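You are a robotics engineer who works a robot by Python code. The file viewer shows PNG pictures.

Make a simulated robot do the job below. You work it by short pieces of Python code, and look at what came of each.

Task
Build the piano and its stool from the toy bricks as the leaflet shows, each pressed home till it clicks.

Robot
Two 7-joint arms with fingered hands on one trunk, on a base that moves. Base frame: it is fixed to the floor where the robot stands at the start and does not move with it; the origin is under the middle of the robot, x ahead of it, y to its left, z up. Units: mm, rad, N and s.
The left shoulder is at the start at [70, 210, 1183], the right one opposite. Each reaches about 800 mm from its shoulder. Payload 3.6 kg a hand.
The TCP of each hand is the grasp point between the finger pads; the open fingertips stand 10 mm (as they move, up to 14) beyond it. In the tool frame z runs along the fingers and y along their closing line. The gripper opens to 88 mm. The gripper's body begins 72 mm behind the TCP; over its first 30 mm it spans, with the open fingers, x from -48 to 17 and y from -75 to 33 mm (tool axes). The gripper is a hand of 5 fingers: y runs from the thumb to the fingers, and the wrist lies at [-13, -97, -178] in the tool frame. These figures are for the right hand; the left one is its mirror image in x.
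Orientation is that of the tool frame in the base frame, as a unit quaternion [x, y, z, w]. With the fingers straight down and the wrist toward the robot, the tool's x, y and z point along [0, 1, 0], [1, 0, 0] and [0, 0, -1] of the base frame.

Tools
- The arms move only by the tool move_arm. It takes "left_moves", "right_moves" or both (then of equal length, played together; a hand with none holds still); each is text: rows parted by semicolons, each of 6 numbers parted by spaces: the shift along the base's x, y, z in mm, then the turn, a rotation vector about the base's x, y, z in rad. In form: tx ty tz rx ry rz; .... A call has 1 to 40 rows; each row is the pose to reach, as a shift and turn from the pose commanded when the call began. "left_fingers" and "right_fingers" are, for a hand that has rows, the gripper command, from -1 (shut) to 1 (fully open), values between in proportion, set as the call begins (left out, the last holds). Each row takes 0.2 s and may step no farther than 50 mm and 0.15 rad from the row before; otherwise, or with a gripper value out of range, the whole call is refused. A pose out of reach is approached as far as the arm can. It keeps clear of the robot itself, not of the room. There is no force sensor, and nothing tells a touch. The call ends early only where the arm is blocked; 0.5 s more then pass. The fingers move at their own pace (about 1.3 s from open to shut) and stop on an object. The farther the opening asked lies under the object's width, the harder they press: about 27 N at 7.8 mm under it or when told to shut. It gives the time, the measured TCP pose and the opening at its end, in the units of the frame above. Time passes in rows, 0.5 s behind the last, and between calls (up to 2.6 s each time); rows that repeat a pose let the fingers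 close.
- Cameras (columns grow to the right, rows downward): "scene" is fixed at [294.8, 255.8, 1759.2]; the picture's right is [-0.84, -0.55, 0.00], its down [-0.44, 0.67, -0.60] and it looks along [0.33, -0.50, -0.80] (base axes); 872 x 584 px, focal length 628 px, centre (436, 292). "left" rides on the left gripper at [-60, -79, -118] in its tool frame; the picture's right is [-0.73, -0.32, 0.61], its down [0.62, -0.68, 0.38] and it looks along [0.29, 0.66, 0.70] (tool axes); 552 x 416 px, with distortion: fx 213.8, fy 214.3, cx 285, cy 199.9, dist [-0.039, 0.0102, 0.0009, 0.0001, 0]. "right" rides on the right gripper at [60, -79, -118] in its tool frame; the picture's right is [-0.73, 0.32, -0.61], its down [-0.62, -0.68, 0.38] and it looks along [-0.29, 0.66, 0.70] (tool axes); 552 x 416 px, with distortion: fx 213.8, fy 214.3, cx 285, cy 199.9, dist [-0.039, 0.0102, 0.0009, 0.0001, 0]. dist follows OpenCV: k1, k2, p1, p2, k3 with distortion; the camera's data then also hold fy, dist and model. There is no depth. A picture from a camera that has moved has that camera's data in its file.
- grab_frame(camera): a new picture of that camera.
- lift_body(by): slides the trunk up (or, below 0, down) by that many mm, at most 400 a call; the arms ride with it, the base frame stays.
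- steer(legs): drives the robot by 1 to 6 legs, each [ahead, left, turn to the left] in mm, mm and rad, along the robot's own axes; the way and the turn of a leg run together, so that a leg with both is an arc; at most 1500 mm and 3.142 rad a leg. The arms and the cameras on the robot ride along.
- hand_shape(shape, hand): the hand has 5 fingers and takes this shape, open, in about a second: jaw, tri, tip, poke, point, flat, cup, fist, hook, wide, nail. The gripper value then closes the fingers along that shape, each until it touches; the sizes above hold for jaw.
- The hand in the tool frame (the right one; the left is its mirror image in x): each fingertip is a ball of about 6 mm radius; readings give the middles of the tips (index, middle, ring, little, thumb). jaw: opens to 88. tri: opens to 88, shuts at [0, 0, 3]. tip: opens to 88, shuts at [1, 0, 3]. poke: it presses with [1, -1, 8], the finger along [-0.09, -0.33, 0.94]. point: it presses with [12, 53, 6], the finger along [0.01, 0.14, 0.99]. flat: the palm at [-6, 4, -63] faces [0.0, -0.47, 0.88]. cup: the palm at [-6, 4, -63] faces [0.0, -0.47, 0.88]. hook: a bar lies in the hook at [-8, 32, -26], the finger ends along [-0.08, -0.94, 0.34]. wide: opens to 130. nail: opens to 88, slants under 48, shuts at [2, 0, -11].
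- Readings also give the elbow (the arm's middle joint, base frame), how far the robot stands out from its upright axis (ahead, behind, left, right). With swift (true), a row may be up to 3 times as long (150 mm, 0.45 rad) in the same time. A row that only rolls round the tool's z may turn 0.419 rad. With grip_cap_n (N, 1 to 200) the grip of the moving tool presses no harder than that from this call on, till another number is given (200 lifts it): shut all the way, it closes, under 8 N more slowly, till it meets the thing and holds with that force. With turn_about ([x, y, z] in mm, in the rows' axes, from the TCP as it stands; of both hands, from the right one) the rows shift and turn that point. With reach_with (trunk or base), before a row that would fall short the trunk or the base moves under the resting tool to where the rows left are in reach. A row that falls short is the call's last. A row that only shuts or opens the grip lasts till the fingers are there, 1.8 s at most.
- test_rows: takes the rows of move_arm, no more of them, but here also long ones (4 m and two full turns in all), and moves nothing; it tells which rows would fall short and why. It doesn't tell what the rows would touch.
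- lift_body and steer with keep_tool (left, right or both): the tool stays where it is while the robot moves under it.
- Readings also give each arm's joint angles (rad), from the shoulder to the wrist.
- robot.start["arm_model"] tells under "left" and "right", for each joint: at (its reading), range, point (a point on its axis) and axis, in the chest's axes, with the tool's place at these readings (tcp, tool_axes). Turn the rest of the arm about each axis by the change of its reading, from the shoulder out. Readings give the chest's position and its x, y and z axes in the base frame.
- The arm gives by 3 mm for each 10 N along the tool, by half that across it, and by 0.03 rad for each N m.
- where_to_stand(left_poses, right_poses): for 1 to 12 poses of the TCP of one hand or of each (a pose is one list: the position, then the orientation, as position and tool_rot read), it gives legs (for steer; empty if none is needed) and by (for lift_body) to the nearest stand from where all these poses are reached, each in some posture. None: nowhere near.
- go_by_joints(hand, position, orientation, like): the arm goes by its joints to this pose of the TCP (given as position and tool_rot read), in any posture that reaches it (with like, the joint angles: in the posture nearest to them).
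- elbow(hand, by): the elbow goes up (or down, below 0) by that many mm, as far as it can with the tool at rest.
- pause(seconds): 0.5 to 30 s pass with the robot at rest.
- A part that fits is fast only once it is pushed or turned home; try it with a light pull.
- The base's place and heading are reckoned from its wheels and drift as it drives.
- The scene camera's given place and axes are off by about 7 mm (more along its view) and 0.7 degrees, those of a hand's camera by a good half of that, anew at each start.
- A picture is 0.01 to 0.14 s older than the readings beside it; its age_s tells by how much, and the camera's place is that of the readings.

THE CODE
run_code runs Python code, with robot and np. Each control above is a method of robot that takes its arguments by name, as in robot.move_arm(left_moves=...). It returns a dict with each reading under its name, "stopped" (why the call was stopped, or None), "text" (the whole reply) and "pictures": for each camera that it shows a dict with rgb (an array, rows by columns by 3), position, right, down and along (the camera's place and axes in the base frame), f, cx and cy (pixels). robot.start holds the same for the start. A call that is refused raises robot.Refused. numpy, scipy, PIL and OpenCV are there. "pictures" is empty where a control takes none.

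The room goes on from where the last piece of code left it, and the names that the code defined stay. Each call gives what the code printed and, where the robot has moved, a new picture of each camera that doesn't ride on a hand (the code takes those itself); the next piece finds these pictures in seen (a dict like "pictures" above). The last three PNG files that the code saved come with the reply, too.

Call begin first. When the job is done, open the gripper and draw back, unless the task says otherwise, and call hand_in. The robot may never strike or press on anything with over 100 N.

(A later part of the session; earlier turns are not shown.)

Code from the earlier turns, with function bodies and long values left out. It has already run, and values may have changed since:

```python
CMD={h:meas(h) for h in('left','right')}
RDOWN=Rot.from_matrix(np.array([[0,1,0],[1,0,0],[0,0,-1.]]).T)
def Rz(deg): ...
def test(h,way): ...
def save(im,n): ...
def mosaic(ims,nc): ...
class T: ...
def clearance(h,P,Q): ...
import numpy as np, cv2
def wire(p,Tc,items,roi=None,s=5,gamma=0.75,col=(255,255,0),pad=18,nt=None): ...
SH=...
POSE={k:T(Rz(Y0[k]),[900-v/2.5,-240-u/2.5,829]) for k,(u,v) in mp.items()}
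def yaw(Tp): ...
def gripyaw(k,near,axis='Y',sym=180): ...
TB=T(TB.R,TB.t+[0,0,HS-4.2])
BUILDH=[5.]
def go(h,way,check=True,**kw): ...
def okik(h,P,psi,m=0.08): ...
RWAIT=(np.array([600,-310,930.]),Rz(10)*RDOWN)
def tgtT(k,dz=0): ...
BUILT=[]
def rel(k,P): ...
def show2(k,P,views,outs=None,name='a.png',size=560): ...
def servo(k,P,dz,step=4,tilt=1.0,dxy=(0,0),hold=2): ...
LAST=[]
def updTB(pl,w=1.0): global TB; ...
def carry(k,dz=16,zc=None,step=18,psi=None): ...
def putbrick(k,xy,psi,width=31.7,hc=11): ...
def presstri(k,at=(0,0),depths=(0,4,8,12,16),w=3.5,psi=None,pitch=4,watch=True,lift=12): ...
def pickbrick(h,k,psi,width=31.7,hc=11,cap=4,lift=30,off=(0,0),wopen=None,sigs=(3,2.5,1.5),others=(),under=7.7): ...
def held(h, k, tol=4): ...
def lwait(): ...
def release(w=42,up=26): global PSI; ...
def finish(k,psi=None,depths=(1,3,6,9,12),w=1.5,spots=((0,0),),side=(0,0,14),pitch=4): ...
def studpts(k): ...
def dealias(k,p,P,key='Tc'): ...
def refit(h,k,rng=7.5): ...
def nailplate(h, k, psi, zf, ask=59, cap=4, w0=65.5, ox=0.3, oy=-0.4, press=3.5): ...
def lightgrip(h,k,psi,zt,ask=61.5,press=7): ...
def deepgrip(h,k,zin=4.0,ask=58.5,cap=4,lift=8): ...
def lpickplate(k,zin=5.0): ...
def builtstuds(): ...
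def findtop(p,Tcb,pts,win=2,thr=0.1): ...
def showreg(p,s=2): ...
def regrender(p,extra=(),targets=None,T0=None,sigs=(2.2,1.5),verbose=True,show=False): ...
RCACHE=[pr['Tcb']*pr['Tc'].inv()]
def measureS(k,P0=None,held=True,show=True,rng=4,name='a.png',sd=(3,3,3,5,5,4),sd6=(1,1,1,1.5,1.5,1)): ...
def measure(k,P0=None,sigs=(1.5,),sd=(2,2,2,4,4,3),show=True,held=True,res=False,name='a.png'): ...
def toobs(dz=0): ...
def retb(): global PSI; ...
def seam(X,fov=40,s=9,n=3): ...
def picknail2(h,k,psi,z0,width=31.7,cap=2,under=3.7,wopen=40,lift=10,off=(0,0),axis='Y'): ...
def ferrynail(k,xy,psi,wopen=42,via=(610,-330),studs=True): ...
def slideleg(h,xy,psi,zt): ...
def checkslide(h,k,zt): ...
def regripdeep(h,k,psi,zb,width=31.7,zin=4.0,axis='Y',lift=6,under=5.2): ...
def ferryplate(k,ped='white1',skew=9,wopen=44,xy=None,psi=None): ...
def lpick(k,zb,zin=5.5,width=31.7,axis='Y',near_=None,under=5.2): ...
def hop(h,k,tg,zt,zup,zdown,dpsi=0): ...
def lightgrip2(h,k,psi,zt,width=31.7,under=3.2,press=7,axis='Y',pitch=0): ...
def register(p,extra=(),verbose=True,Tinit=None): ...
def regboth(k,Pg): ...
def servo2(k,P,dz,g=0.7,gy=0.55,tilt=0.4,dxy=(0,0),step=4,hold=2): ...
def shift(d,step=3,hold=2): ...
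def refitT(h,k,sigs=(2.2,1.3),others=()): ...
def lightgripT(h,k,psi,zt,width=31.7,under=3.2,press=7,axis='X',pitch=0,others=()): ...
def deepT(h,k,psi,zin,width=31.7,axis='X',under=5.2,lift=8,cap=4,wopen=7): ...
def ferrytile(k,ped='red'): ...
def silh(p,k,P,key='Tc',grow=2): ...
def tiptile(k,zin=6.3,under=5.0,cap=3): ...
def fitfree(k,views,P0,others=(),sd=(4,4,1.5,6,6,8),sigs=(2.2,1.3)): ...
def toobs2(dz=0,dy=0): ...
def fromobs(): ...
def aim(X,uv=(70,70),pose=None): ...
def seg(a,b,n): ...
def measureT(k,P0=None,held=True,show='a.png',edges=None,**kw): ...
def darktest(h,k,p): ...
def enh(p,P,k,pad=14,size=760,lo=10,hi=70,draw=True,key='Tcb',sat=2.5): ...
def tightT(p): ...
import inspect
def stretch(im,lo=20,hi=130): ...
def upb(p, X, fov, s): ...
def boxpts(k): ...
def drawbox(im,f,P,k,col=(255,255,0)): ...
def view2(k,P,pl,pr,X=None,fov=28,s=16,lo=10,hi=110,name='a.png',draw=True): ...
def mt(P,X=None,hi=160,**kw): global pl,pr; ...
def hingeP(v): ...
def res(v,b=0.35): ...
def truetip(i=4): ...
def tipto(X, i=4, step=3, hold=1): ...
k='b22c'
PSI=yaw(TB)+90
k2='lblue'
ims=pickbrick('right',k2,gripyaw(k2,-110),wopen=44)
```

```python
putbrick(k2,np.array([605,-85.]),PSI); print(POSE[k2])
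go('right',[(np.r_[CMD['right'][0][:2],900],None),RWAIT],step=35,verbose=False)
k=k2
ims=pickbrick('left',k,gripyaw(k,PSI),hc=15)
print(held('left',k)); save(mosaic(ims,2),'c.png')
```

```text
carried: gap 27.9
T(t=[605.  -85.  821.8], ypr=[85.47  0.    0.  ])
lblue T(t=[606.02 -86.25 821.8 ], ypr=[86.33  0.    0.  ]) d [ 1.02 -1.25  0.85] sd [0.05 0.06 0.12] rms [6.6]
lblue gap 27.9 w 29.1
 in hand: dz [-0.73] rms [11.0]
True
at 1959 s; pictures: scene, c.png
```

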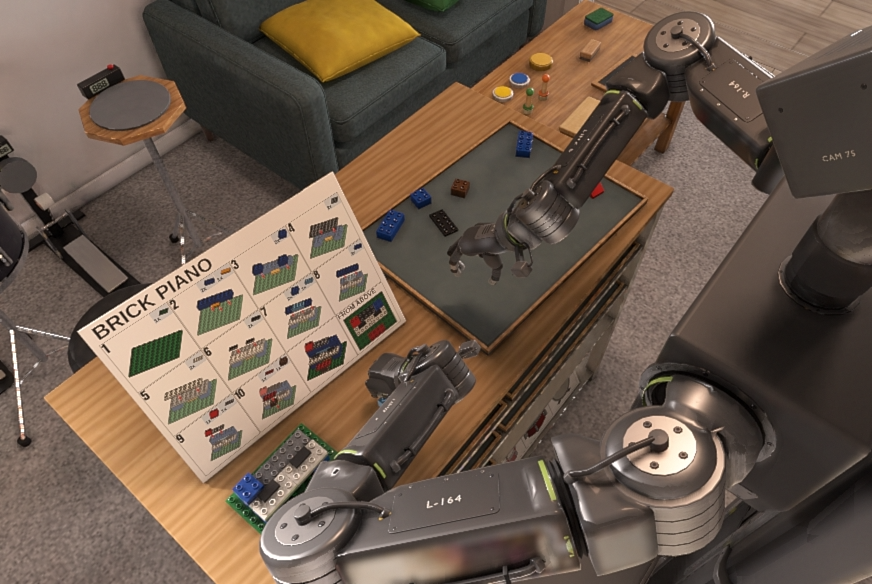

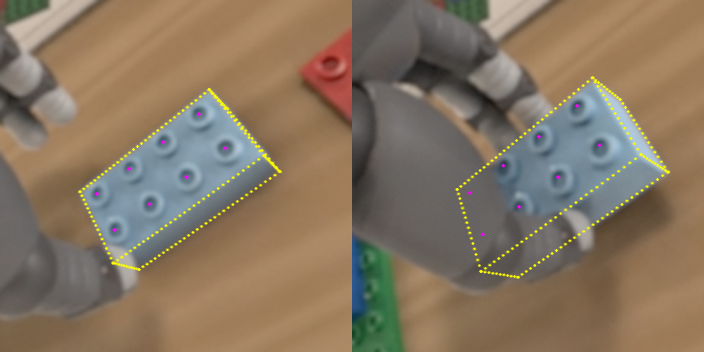

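```python
carry(k,27,psi=PSI); toobs(30)
P=measureS(k,name='b.png')
servo(k,P,21,dxy=(2.0,1.8)); P=measureS(k,show=False)
```

```text
lblue studs [-1.27 -0.66 27.63 -0.09 -0.66 -1.79] render [-1.5  -0.74 27.04 -0.51 -1.31 -1.97] studs at that z [-1.13 -0.56 -1.96] n 51 20 cmd-true [ 0.97  0.2  -0.26]
lblue studs [ 2.77  1.85 20.47  0.4   0.17  1.22] render [ 2.53  1.3  20.16 -0.49 -0.    1.5 ] studs at that z [2.76 1.55 1.41] n 50 19 cmd-true [ 0.7   0.62 -0.03]
at 1970 s; pictures: scene, b.png
```

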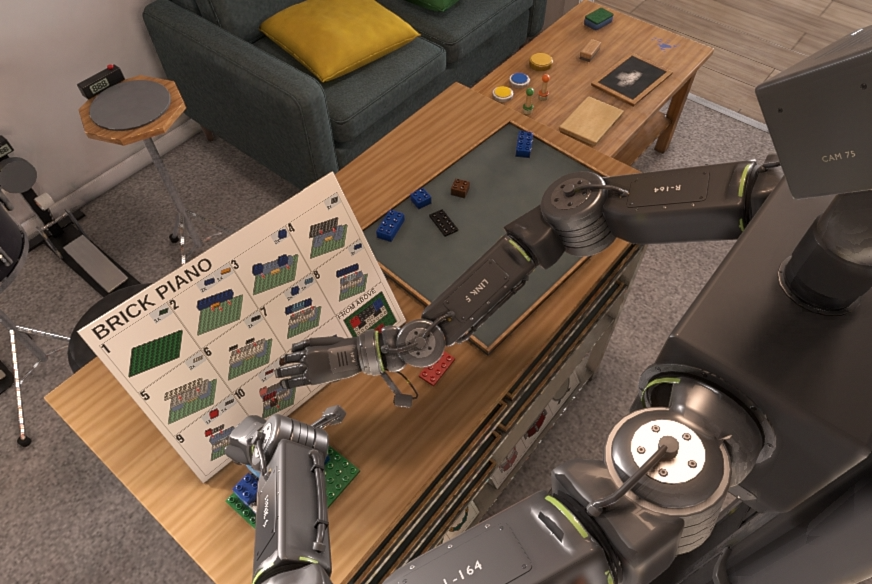

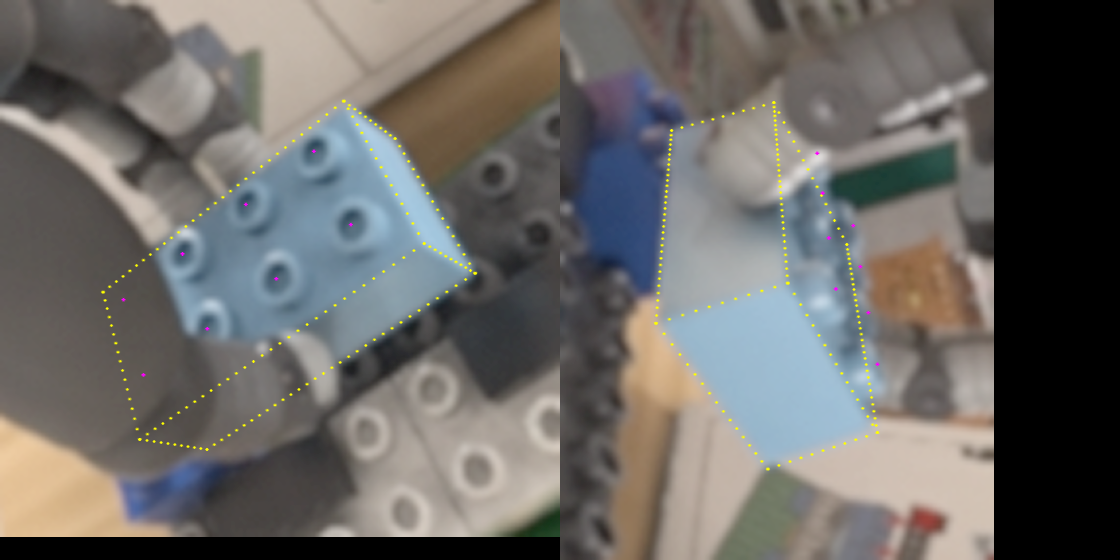

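```python
servo2(k,P,14,dxy=(2.0,2.0),g=0.8); P=measureS(k,show=False)
servo2(k,P,6.0,dxy=(1.2,1.3),g=0.8); P=measureS(k,name='a.png')
```

```text
lblue studs [ 2.75  1.9  14.91  0.04  0.15  0.71] render [ 2.66  1.28 15.21  0.02 -0.01  1.22] studs at that z [2.95 1.64 0.75] n 48 17 cmd-true [ 0.14  0.92 -0.87]
lblue studs [1.   1.86 5.   0.12 0.72 0.45] render [ 1.16  1.36  5.28 -0.06  0.19  0.28] studs at that z [1.39 1.52 0.32] n 46 14 cmd-true [ 0.32  0.89 -0.29]
at 1972 s; pictures: scene, a.png
```

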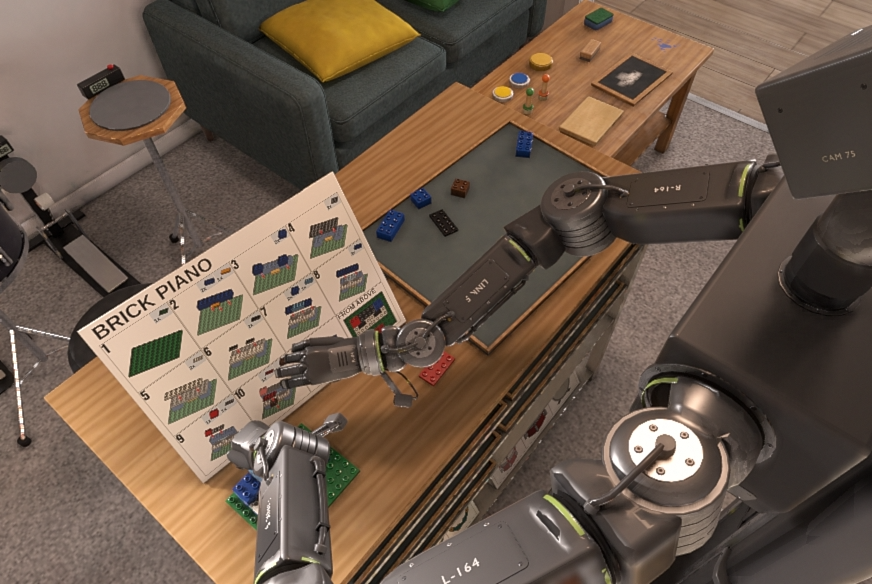

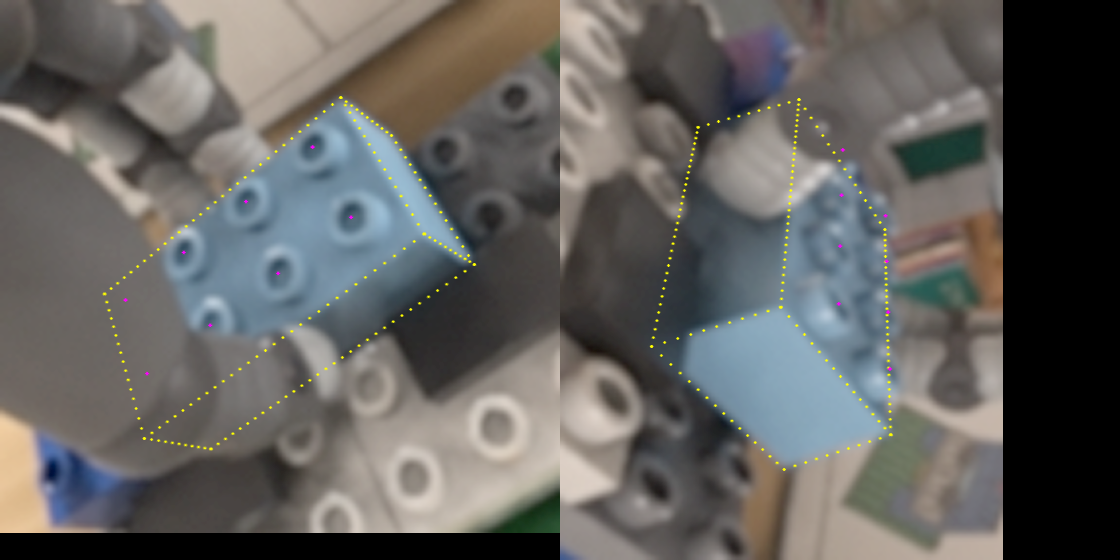

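```python
shift([-1.1,-1.4,0.0],step=1); P=measureS(k,show=False)
e=rel(k,P)
if abs(e[0])<0.7 and abs(e[1])<0.8:
    shift([-0.5*e[0],-0.3*e[1],-2.2],step=1); P=measureS(k,name='b.png')
```

```text
lblue studs [-0.16  0.57  5.07  0.07  0.64  0.51] render [-0.09  0.34  5.22  0.13  0.13  0.22] studs at that z [0.16 0.46 0.33] n 47 14 cmd-true [ 0.45  0.68 -0.3 ]
lblue studs [-0.36 -0.06  4.24  0.13  1.13  0.06] render [-0.01 -0.22  3.75  0.05 -0.25 -0.16] studs at that z [ 0.19  0.04 -0.33] n 45 14 cmd-true [ 0.51  0.96 -0.74]
at 1974 s; pictures: scene, b.png
```

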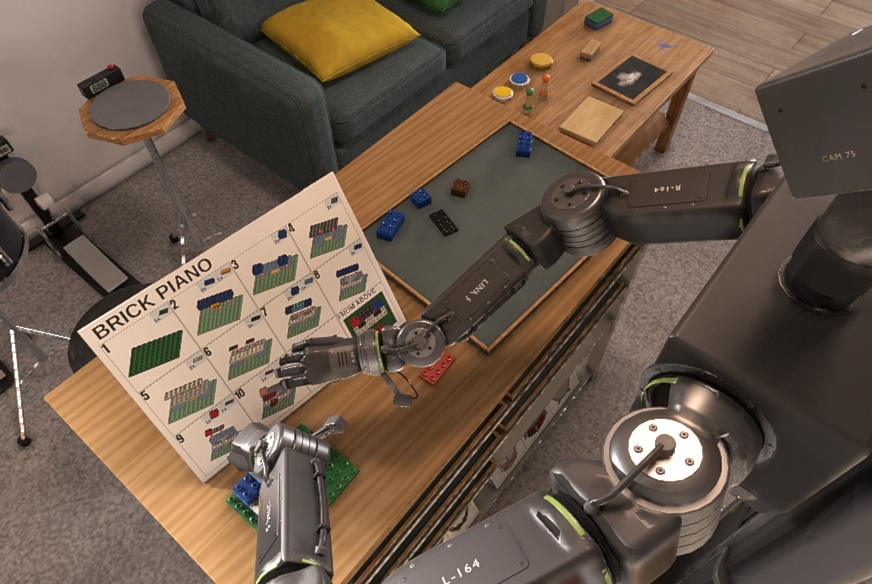

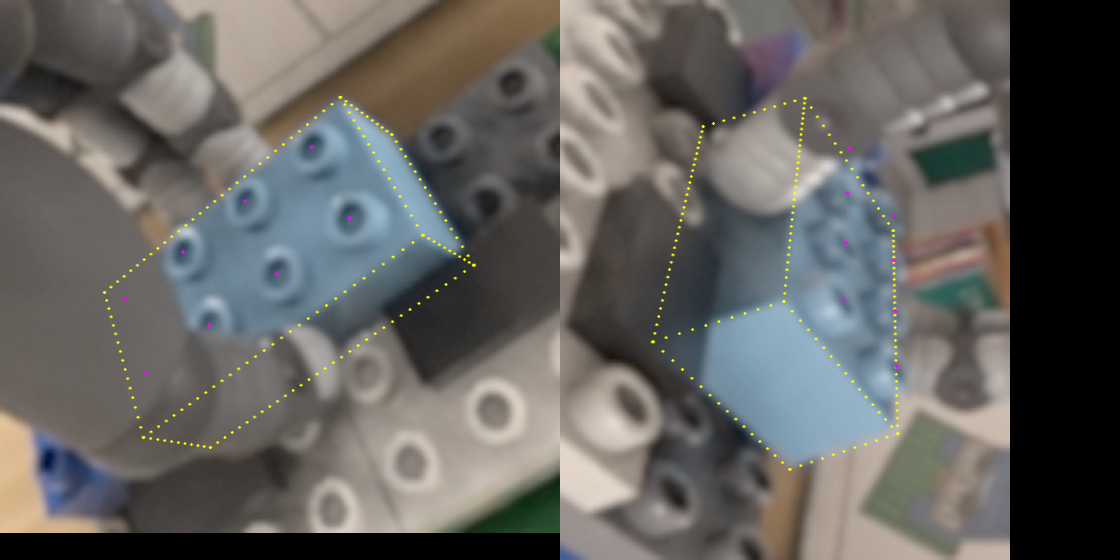

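```python
release(42,22)
P=measureS(k,P0=tgtT(k,3.5),held=False,show=False,sd=(1.5,1.5,1,2,2,3)); e=rel(k,P)
if abs(e[0])<0.8 and abs(e[1])<0.9 and e[2]<4.1:
    updTB(LAST[0]); PSI=yaw(TB)+90
    P=finish(k,PSI,depths=(0,3,6,9,12,14))
```

```text
lblue studs [-0.09 -0.12  3.88  0.14  0.31  0.06] render [-0.19  0.    3.41  0.5  -0.21  0.04] studs at that z [-0.02  0.26 -0.08] n 49 14 cmd-true [-0.56  0.54 -0.32]
lblue (0, 0) d0: z+2.5 F8 | d3: z+2.8 F19 | d6: z+1.6 F25 | d9: z-1.2 F26 | d12: z-2.0 F33 | d14: z-2.0 F40 | w 2.9 idx [-6.8  7.2  3.7] mid [8.1 5.4 1.9] th [-0.4 -7.4  2.2]
lblue off [ 0.6  -1.27 -1.64 -5.1  -3.41  0.13] sd [0.23 0.3  0.28 0.81 0.54 0.48] rms [20.2, 22.3] studs 28 5 cmd-true [ 1.18  1.43 -0.5 ]
at 1991 s; pictures: scene, e.png, a.png
```

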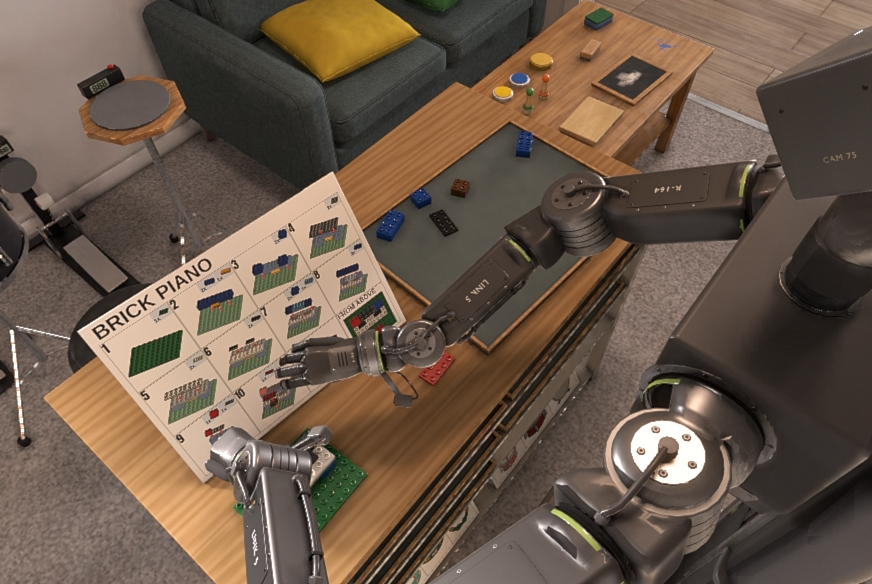

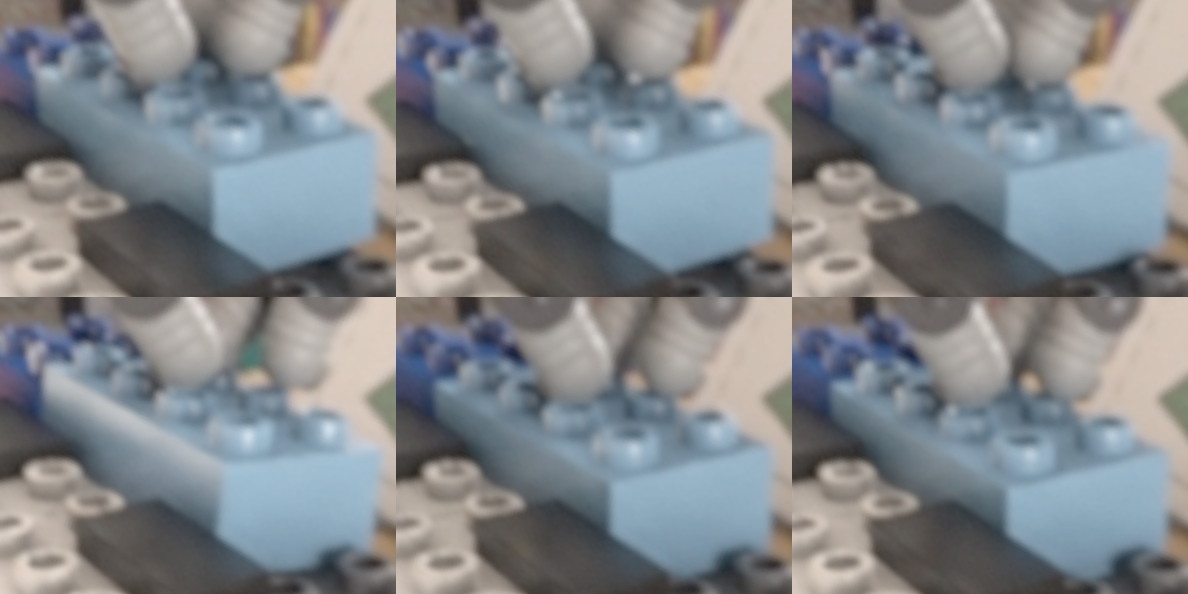

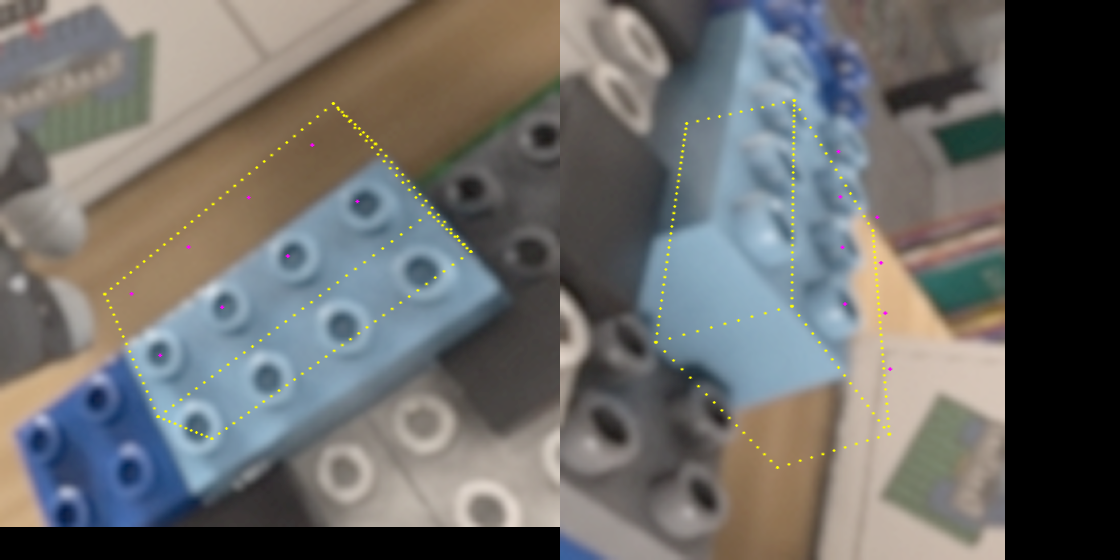

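```python
TBold=TB
pl=LAST[0]; Tn=pl['Tc']*pl['Tcb'].inv(); print(Tn.t,yaw(Tn),TB.t,yaw(TB))
TB=T(Rz(yaw(Tn)),np.r_[Tn.t[:2],TB.t[2]])*T(t=[0,-16,0]); print(TB.t)
RCACHE[:]=[]
P=measureS(k,P0=tgtT(k,0.3),held=False,name='b.png',sd=(1.5,1.5,1,2,2,3))
p=LAST[0]; save(wire(p,p['Tcb'],[(SH[n],tgtT(n)) for n in BUILT[-6:]+[k]],roi=(100,100,552,416),s=2.6,gamma=.65),'c.png')
```

```text
[605.11 195.97 827.36] -93.6998207253637 [604.42 198.69 828.2 ] -94.608929950443
[589.14 197.   828.2 ]
lblue studs [-0.05 -0.01  0.22  0.33  0.01  0.08] render [ 0.04  0.02 -0.11  0.57 -0.37 -0.04] studs at that z [ 0.03  0.23 -0.06] n 44 14 cmd-true [ 0.11 -0.19 -0.65]
at 1991 s; pictures: b.png, c.png
```

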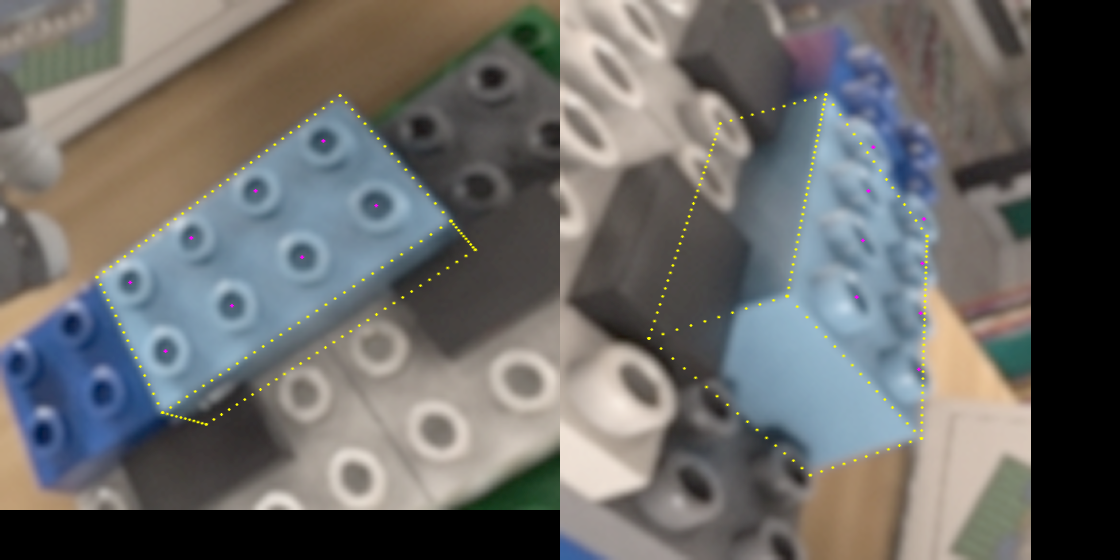

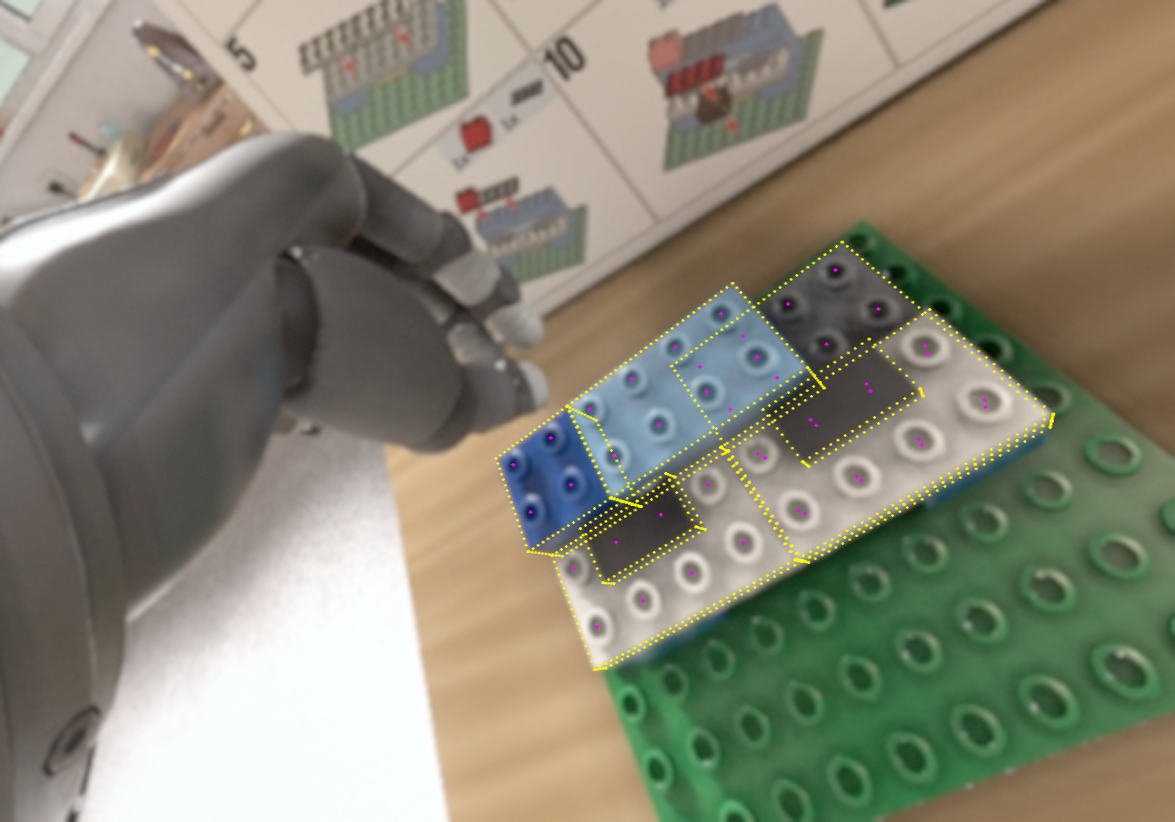

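```python
BUILT.append(k); updTB(LAST[0]); PSI=yaw(TB)+90; print(TB.t,yaw(TB))
lwait(); fromobs()
k2='b22d'
ims=pickbrick('right',k2,gripyaw(k2,-10,sym=90),wopen=43,others=[(SH['blk'],POSE['blk'])])
print(held('right',k2)); save(mosaic(ims,2),'e.png')
```

```text
[589.04 196.96 828.2 ] -93.65144539951615
Traceback (most recent call last):
  File "code275", line 4, in <module>
    ims=pickbrick('right',k2,gripyaw(k2,-10,sym=90),wopen=43,others=[(SH['blk'],POSE['blk'])])
  File "code106", line 11, in pickbrick
    p=look(h); y0=yaw(POSE[k]); fitflat(k,[p],sigs=sigs,others=others); psi+=wrap(yaw(POSE[k])-y0)
                                ~~~~~~~^^^^^^^^^^^^^^^^^^^^^^^^^^^^^^^
  File "code34", line 42, in fitflat
    x,sd,rms,outs=rfit(views,model,np.zeros(n),[.4,.4,.8,.4][:n],prior=(np.zeros(n),[10,10,20,zsd][:n]),sigs=sigs,iters=iters,zbg=P0.t[2])
                  ~~~~^^^^^^^^^^^^^^^^^^^^^^^^^^^^^^^^^^^^^^^^^^^^^^^^^^^^^^^^^^^^^^^^^^^^^^^^^^^^^^^^^^^^^^^^^^^^^^^^^^^^^^^^^^^^^^^^^^^^
  File "code34", line 40, in <lambda>
    model=lambda x,i:(views[i]['Tc'],[(SH[k],un(x))]+[(SH[o],POSE[o]) for o in others])
                                                       ~~^^^
KeyError: ((4, 2, 1, 'brick'), T(t=[ 759.92 -453.33  830.3 ], ypr=[-26.12   0.     0.  ]))
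at 2001 s; pictures: scene
```

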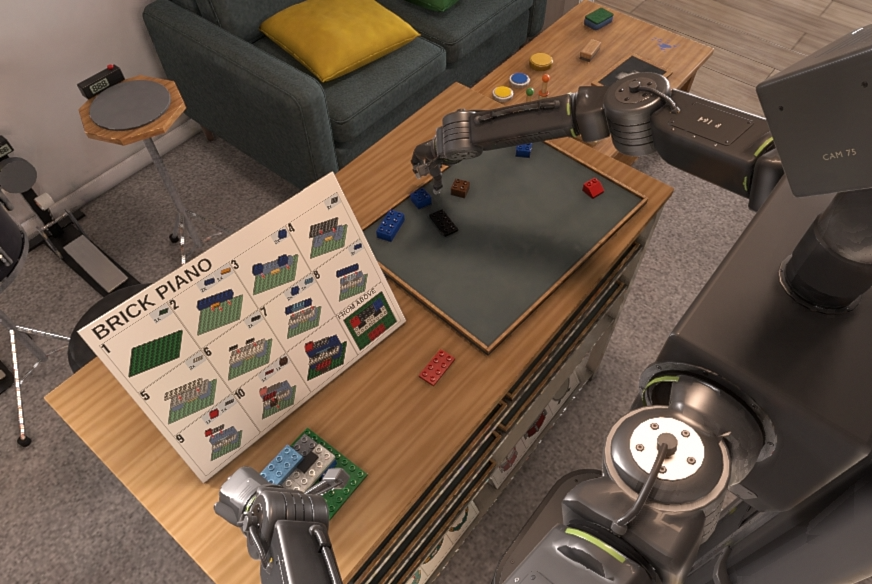

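```python
ims=pickbrick('right',k2,gripyaw(k2,-10,sym=90),wopen=43,others=['blk'])
print(held('right',k2)); save(mosaic(ims,2),'e.png')
```

```text
b22d T(t=[ 832.29 -480.67  830.3 ], ypr=[-23.96   0.     0.  ]) d [2.64 0.02 0.48] sd [0.14 0.17 0.53] rms [6.3]
right at [ 833.4 -481.5  875.9] err [ 1.11 -0.83 -1.6 ] rot err [ 0.03 -0.25 -0.22] w 43.4 t 2005.6
Traceback (most recent call last):
  File "code276", line 1, in <module>
    ims=pickbrick('right',k2,gripyaw(k2,-10,sym=90),wopen=43,others=['blk'])
  File "code106", line 15, in pickbrick
    if e[2]>2.5: goz(h,z0+35); save(ims[0],'e.png'); raise RuntimeError(f'blocked on the way down {e}')
                                                     ^^^^^^^^^^^^^^^^^^^^^^^^^^^^^^^^^^^^^^^^^^^^^^^^^^
RuntimeError: blocked on the way down [ 0.21 -1.43  2.8 ]
at 2006 s; pictures: scene, e.png
```

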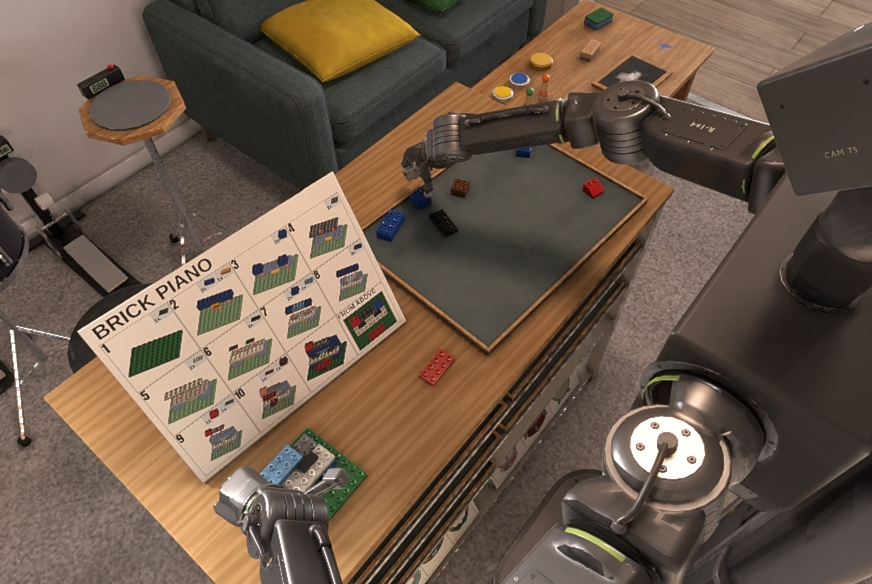

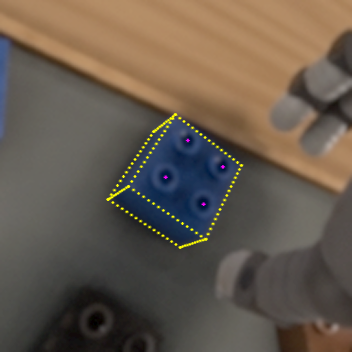

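```python
ims=pickbrick('right',k2,gripyaw(k2,-10,sym=90),wopen=43,others=['blk'],hc=15.3)
print(held('right',k2)); save(mosaic(ims,2),'c.png')
```

```text
b22d T(t=[ 830.67 -480.51  830.3 ], ypr=[-23.88   0.     0.  ]) d [-1.62  0.17  0.08] sd [0.14 0.15 0.46] rms [5.9]
b22d gap 27.6 w 27.0
 in hand: dz [0.84] rms [6.5]
True
at 2013 s; pictures: scene, c.png
```

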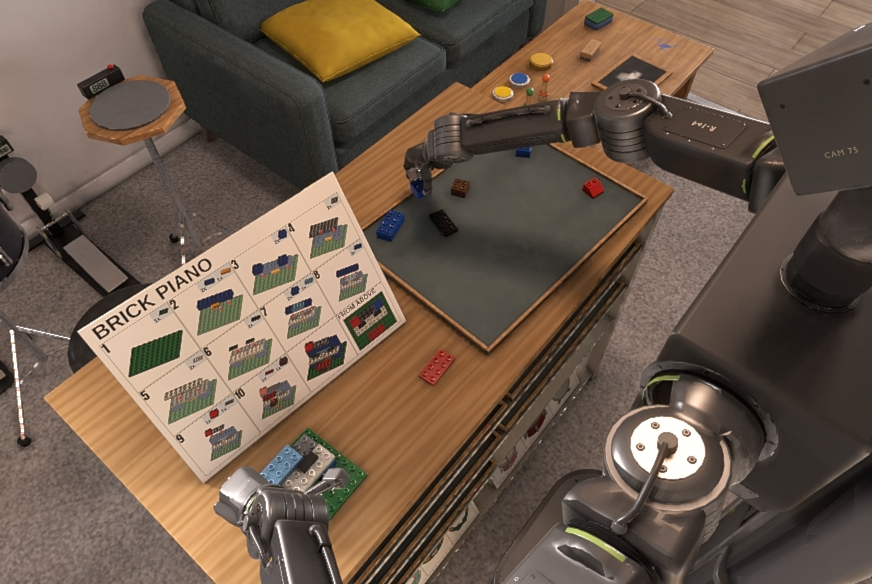

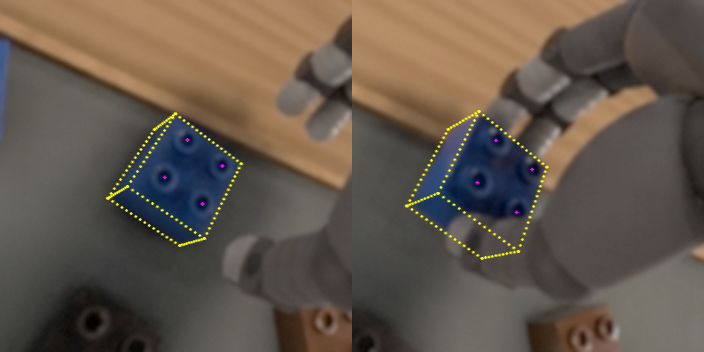

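```python
putbrick(k2,np.array([605,-90.]),PSI,hc=15.3); print(POSE[k2])
go('right',[(np.r_[CMD['right'][0][:2],900],None),RWAIT],step=35,verbose=False)
k=k2
ims=pickbrick('left',k,gripyaw(k,PSI,sym=90),hc=15.7)
ok=held('left',k); save(mosaic(ims,2),'e.png')
if ok:
    carry(k,27,psi=PSI); toobs(30)
    P=measureS(k,name='b.png')
```

```text
carried: gap 28.0
T(t=[605.  -90.  821.8], ypr=[-3.65  0.    0.  ])
b22d T(t=[604.27 -88.99 821.8 ], ypr=[-4.41  0.    0.  ]) d [-0.73  1.01 -0.76] sd [0.09 0.1  0.31] rms [5.5]
b22d gap 28.7 w 28.7
 in hand: dz [-0.53] rms [6.5]
b22d studs [-1.28  2.03 27.04  0.23 -0.01 -0.07] render [-1.44  2.02 26.9  -0.57 -0.74 -1.76] studs at that z [-0.73  1.88 -1.67] n 44 14 cmd-true [ 1.43 -2.18 -0.17]
at 2046 s; pictures: scene, e.png, b.png
```

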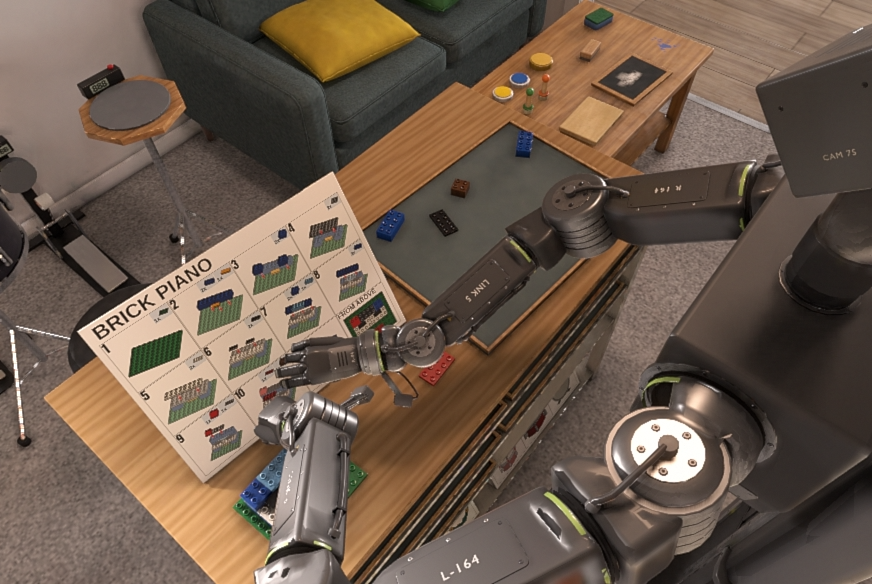

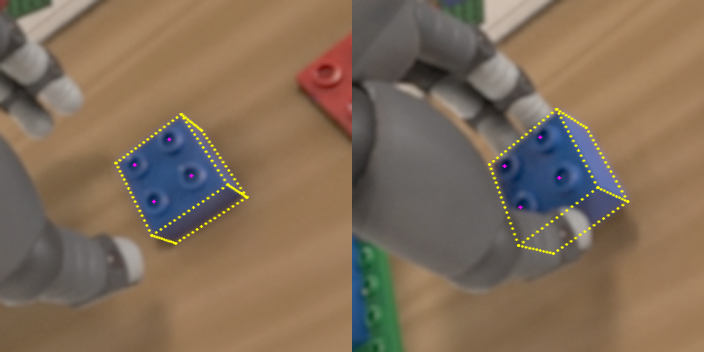

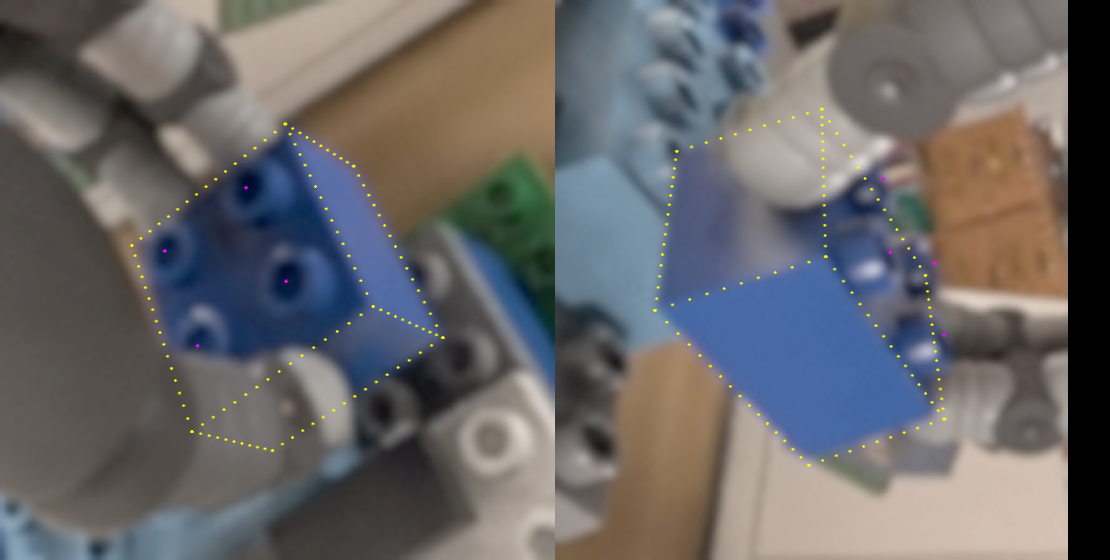

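```python
def insert(k,P,steps,name='c.png',ms=None):
    ms=ms or measureS
    for i,(dz,dxy) in enumerate(steps):
        servo2(k,P,dz,dxy=dxy,g=0.95 if i==0 else 0.8,tilt=0.7 if i==0 else 0.4,gy=0.7 if i==0 else 0.55); P=ms(k,show=False); e=rel(k,P)
        if abs(e[2]-dz)>2.0 or max(abs(e[3]),abs(e[4]))>4: show2(k,P,LAST,None,name); print('STOP',e); return P,False
    for it in range(3):
        e=rel(k,P)
        if abs(e[0])<0.5 and abs(e[1])<0.55 and abs(e[5])<1.2: break
        if abs(e[5])>0.9: servo2(k,P,max(5.2,min(e[2],5.8)),g=0.8,tilt=0.2,step=1.5)
        else: shift([-0.85*e[0],-0.85*e[1],np.clip(5.3-e[2],-0.6,0.6)],step=1)
        P=ms(k,show=False)
    e=rel(k,P)
    if abs(e[0])<0.7 and abs(e[1])<0.8 and abs(e[5])<1.6:
        shift([-0.4*e[0],-0.3*e[1],3.1-e[2]],step=1); P=ms(k,name=name); return P,True
    show2(k,P,LAST,None,name); return P,False
P,ok=insert(k,P,[(22,(2.2,2.0)),(14,(2,2)),(6.2,(1.2,1.2))]); print(ok,truetip())
```

```text
b22d studs [ 3.17  1.92 21.82 -0.41  0.24 -0.52] render [ 2.83  1.51 22.16 -0.05 -1.11  1.73] studs at that z [3.61 1.45 1.83] n 44 14 cmd-true [ 1.05 -1.91 -0.17]
b22d studs [ 1.57  1.77 14.29  0.25 -0.37  1.19] render [ 1.13  2.28 13.48 -1.1  -1.29 -0.76] studs at that z [ 1.97  1.79 -0.7 ] n 43 12 cmd-true [ 1.54 -1.95 -0.55]
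b22d studs [ 2.98  0.85  5.9  -0.72  0.01 -0.52] render [ 2.52  0.86  6.11 -0.31 -1.5   1.36] studs at that z [3.5  0.52 1.45] n 43 11 cmd-true [ 0.76 -1.35 -0.59]
b22d studs [ 1.14  0.35  5.08 -0.16 -0.64  0.93] render [ 0.42  0.63  5.15  0.06 -0.99  1.02] studs at that z [1.29 0.36 1.1 ] n 43 12 cmd-true [ 0.3  -1.63 -0.01]
b22d studs [-0.1   0.13  5.02 -0.03 -0.86  0.63] render [-0.54  0.36  5.09  0.21 -1.49  0.41] studs at that z [0.23 0.17 0.49] n 43 12 cmd-true [ 0.75 -1.64  0.14]
b22d studs [ 0.55 -0.35  4.16  0.25 -1.11  0.49] render [-0.4  -0.22  4.19 -0.01 -0.7   0.47] studs at that z [ 0.38 -0.47  0.54] n 42 12 cmd-true [ 0.37 -1.08 -1.03]
True [126.8   74.55  46.36]
at 2053 s; pictures: scene, c.png
```

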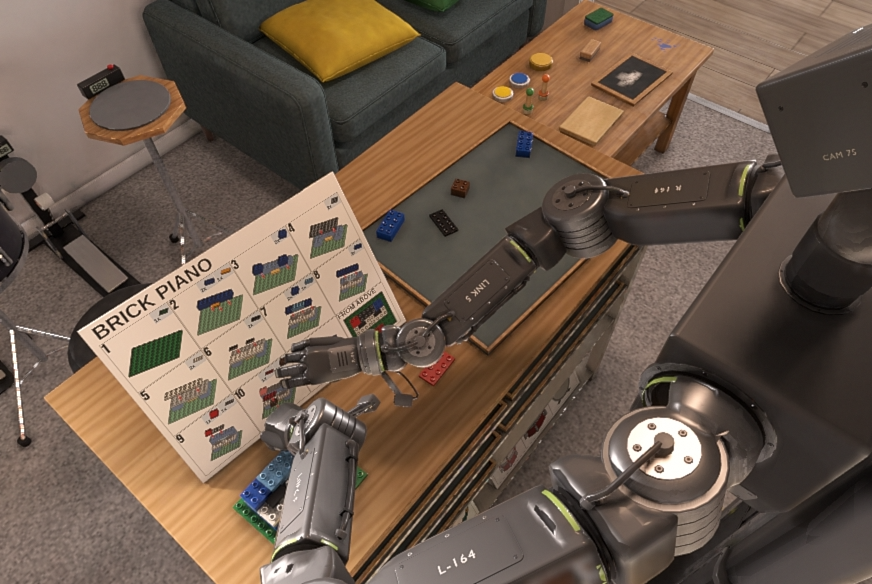

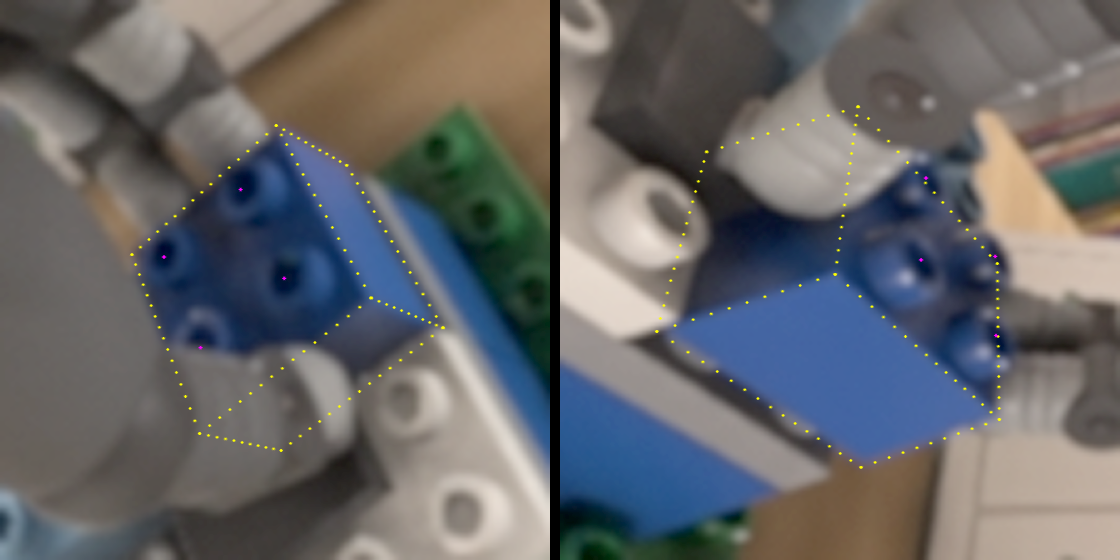

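```python
src=inspect.getsource(presstri).replace("goz('left',zt+2,step=3,verbose=False)","goz('left',zt+2,step=1.3,verbose=False)")
exec(src,globals()); PRESSSRC=src
release(42,22)
P=measureS(k,P0=tgtT(k,3.5),held=False,show=False,sd=(1.5,1.5,1,2,2,3)); e=rel(k,P)
if abs(e[0])<0.8 and abs(e[1])<0.9 and e[2]<4.1:
    updTB(LAST[0]); PSI=yaw(TB)+90
    P=finish(k,PSI,depths=(0,2,4,6,8,9))
else: show2(k,P,LAST,None,'b.png')
```

```text
b22d studs [-0.39  0.2   4.04  0.8   0.41  0.05] render [-0.47 -0.17  3.51 -0.1  -1.73 -0.26] studs at that z [ 0.25  0.06 -0.41] n 44 12 cmd-true [ 0.08 -0.11  0.09]
b22d (0, 0) d0: z+2.4 F8 | d2: z+1.2 F11 | d4: z+0.1 F14 | d6: z+0.7 F22 | d8: z-1.5 F22 | d9: z-1.1 F26 | w 1.4 idx [-6.9  7.2  3.7] mid [7.2 7.8 2.5] th [ 1.2 -6.8  2.6]
b22d off [-0.65 -0.08 -0.39 -0.26 -0.65 -0.05] sd [0.11 0.09 0.07 0.21 0.2  0.18] rms [5.3, 9.5] studs 49 14 cmd-true [ 0.09 -1.13 -0.74]
at 2068 s; pictures: scene, e.png, a.png
```

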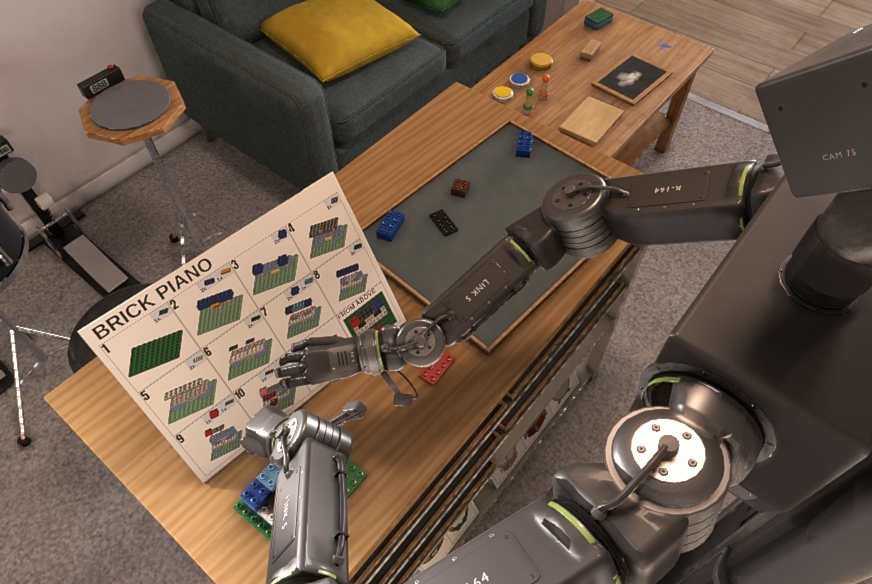

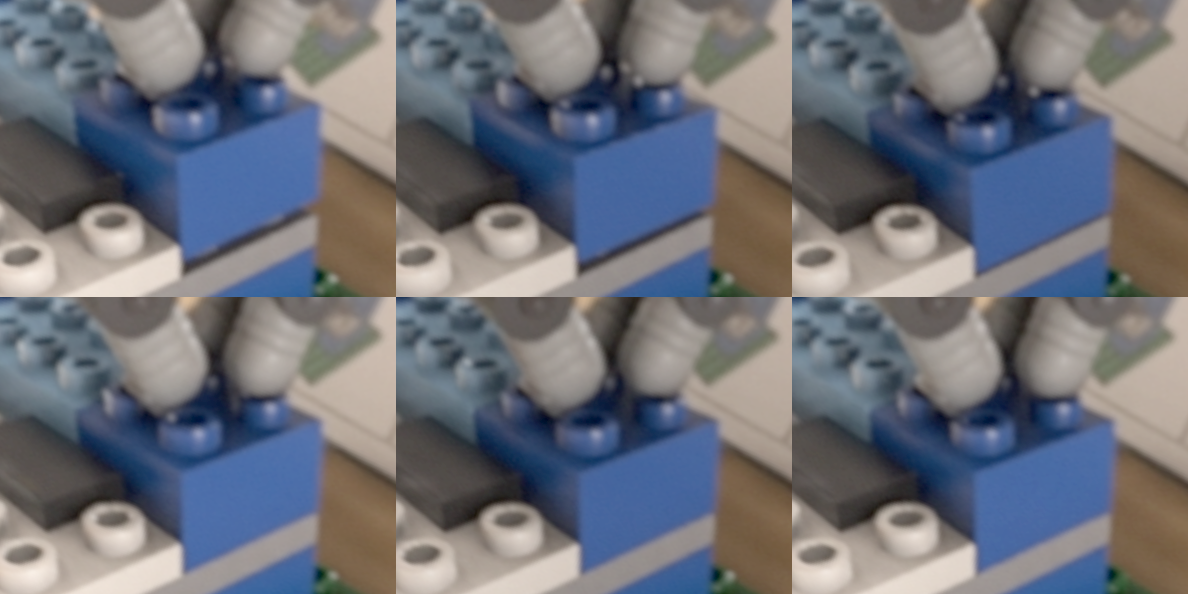

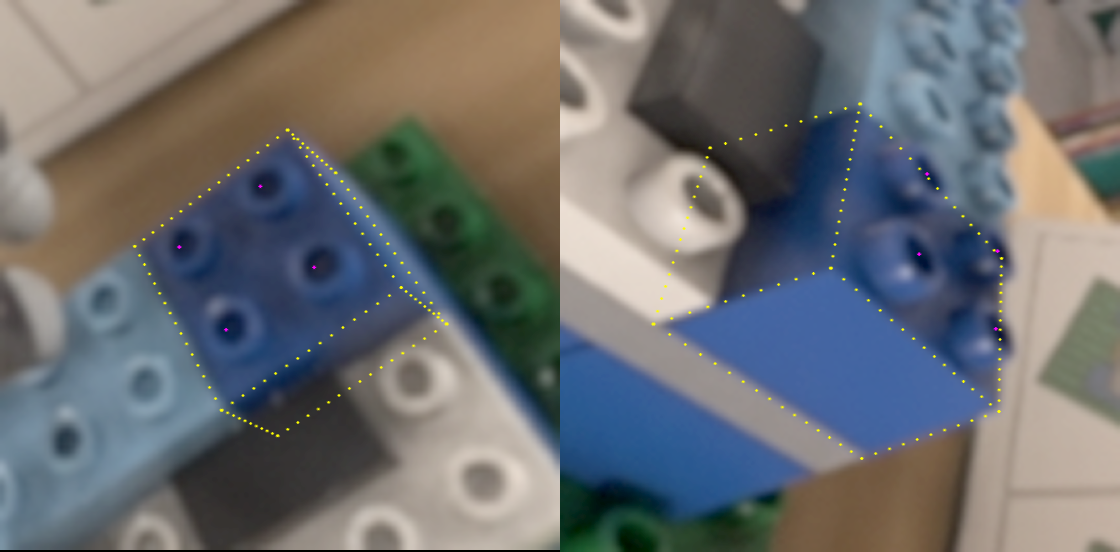

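```python
BUILT.append(k); updTB(LAST[0]); PSI=yaw(TB)+90; print(TB.t,yaw(TB))
lwait(); fromobs()
k2='b24c'; ps=gripyaw(k2,10)
print(ps,[clearance('right',np.r_[POSE[k2].t[:2]*f+np.array([600,-310])*(1-f),z],Rz(ps*f)*RDOWN) for f,z in((0.25,930),(0.5,930),(0.75,930),(1,930),(1,845))], CMD['right'])
```

```text
[587.35 197.18 828.2 ] -93.5423231669818
15.700796264154278 [(53, 100), (52, 100), (55, 100), (57, 100), (54, 15)] (array([ 600., -310.,  930.]), Rotation.from_matrix(array([[-0.17,  0.98,  0.  ],
                            [ 0.98,  0.17,  0.  ],
                            [ 0.  ,  0.  , -1.  ]])))
at 2073 s; pictures: scene
```

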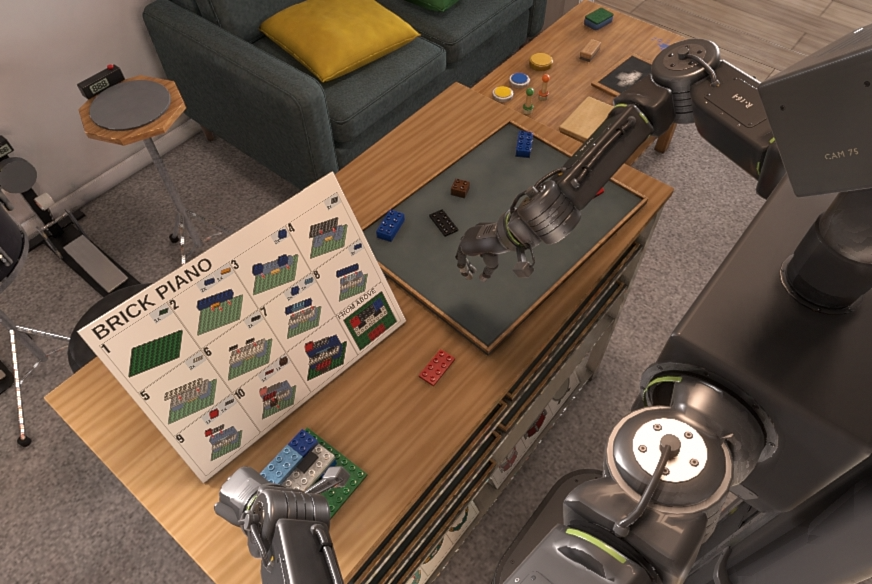

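```python
ims=pickbrick('right',k2,ps,wopen=43,hc=14.5)
ok=held('right',k2); save(mosaic(ims,2),'c.png')
```

```text
b24c T(t=[ 837.86 -388.73  830.3 ], ypr=[-81.37   0.     0.  ]) d [ 2.12 -2.02 -7.07] sd [0.19 0.18 0.46] rms [8.8]
b24c gap 28.8 w 28.9
 in hand: dz [-1.28] rms [6.8]
at 2084 s; pictures: scene, c.png
```

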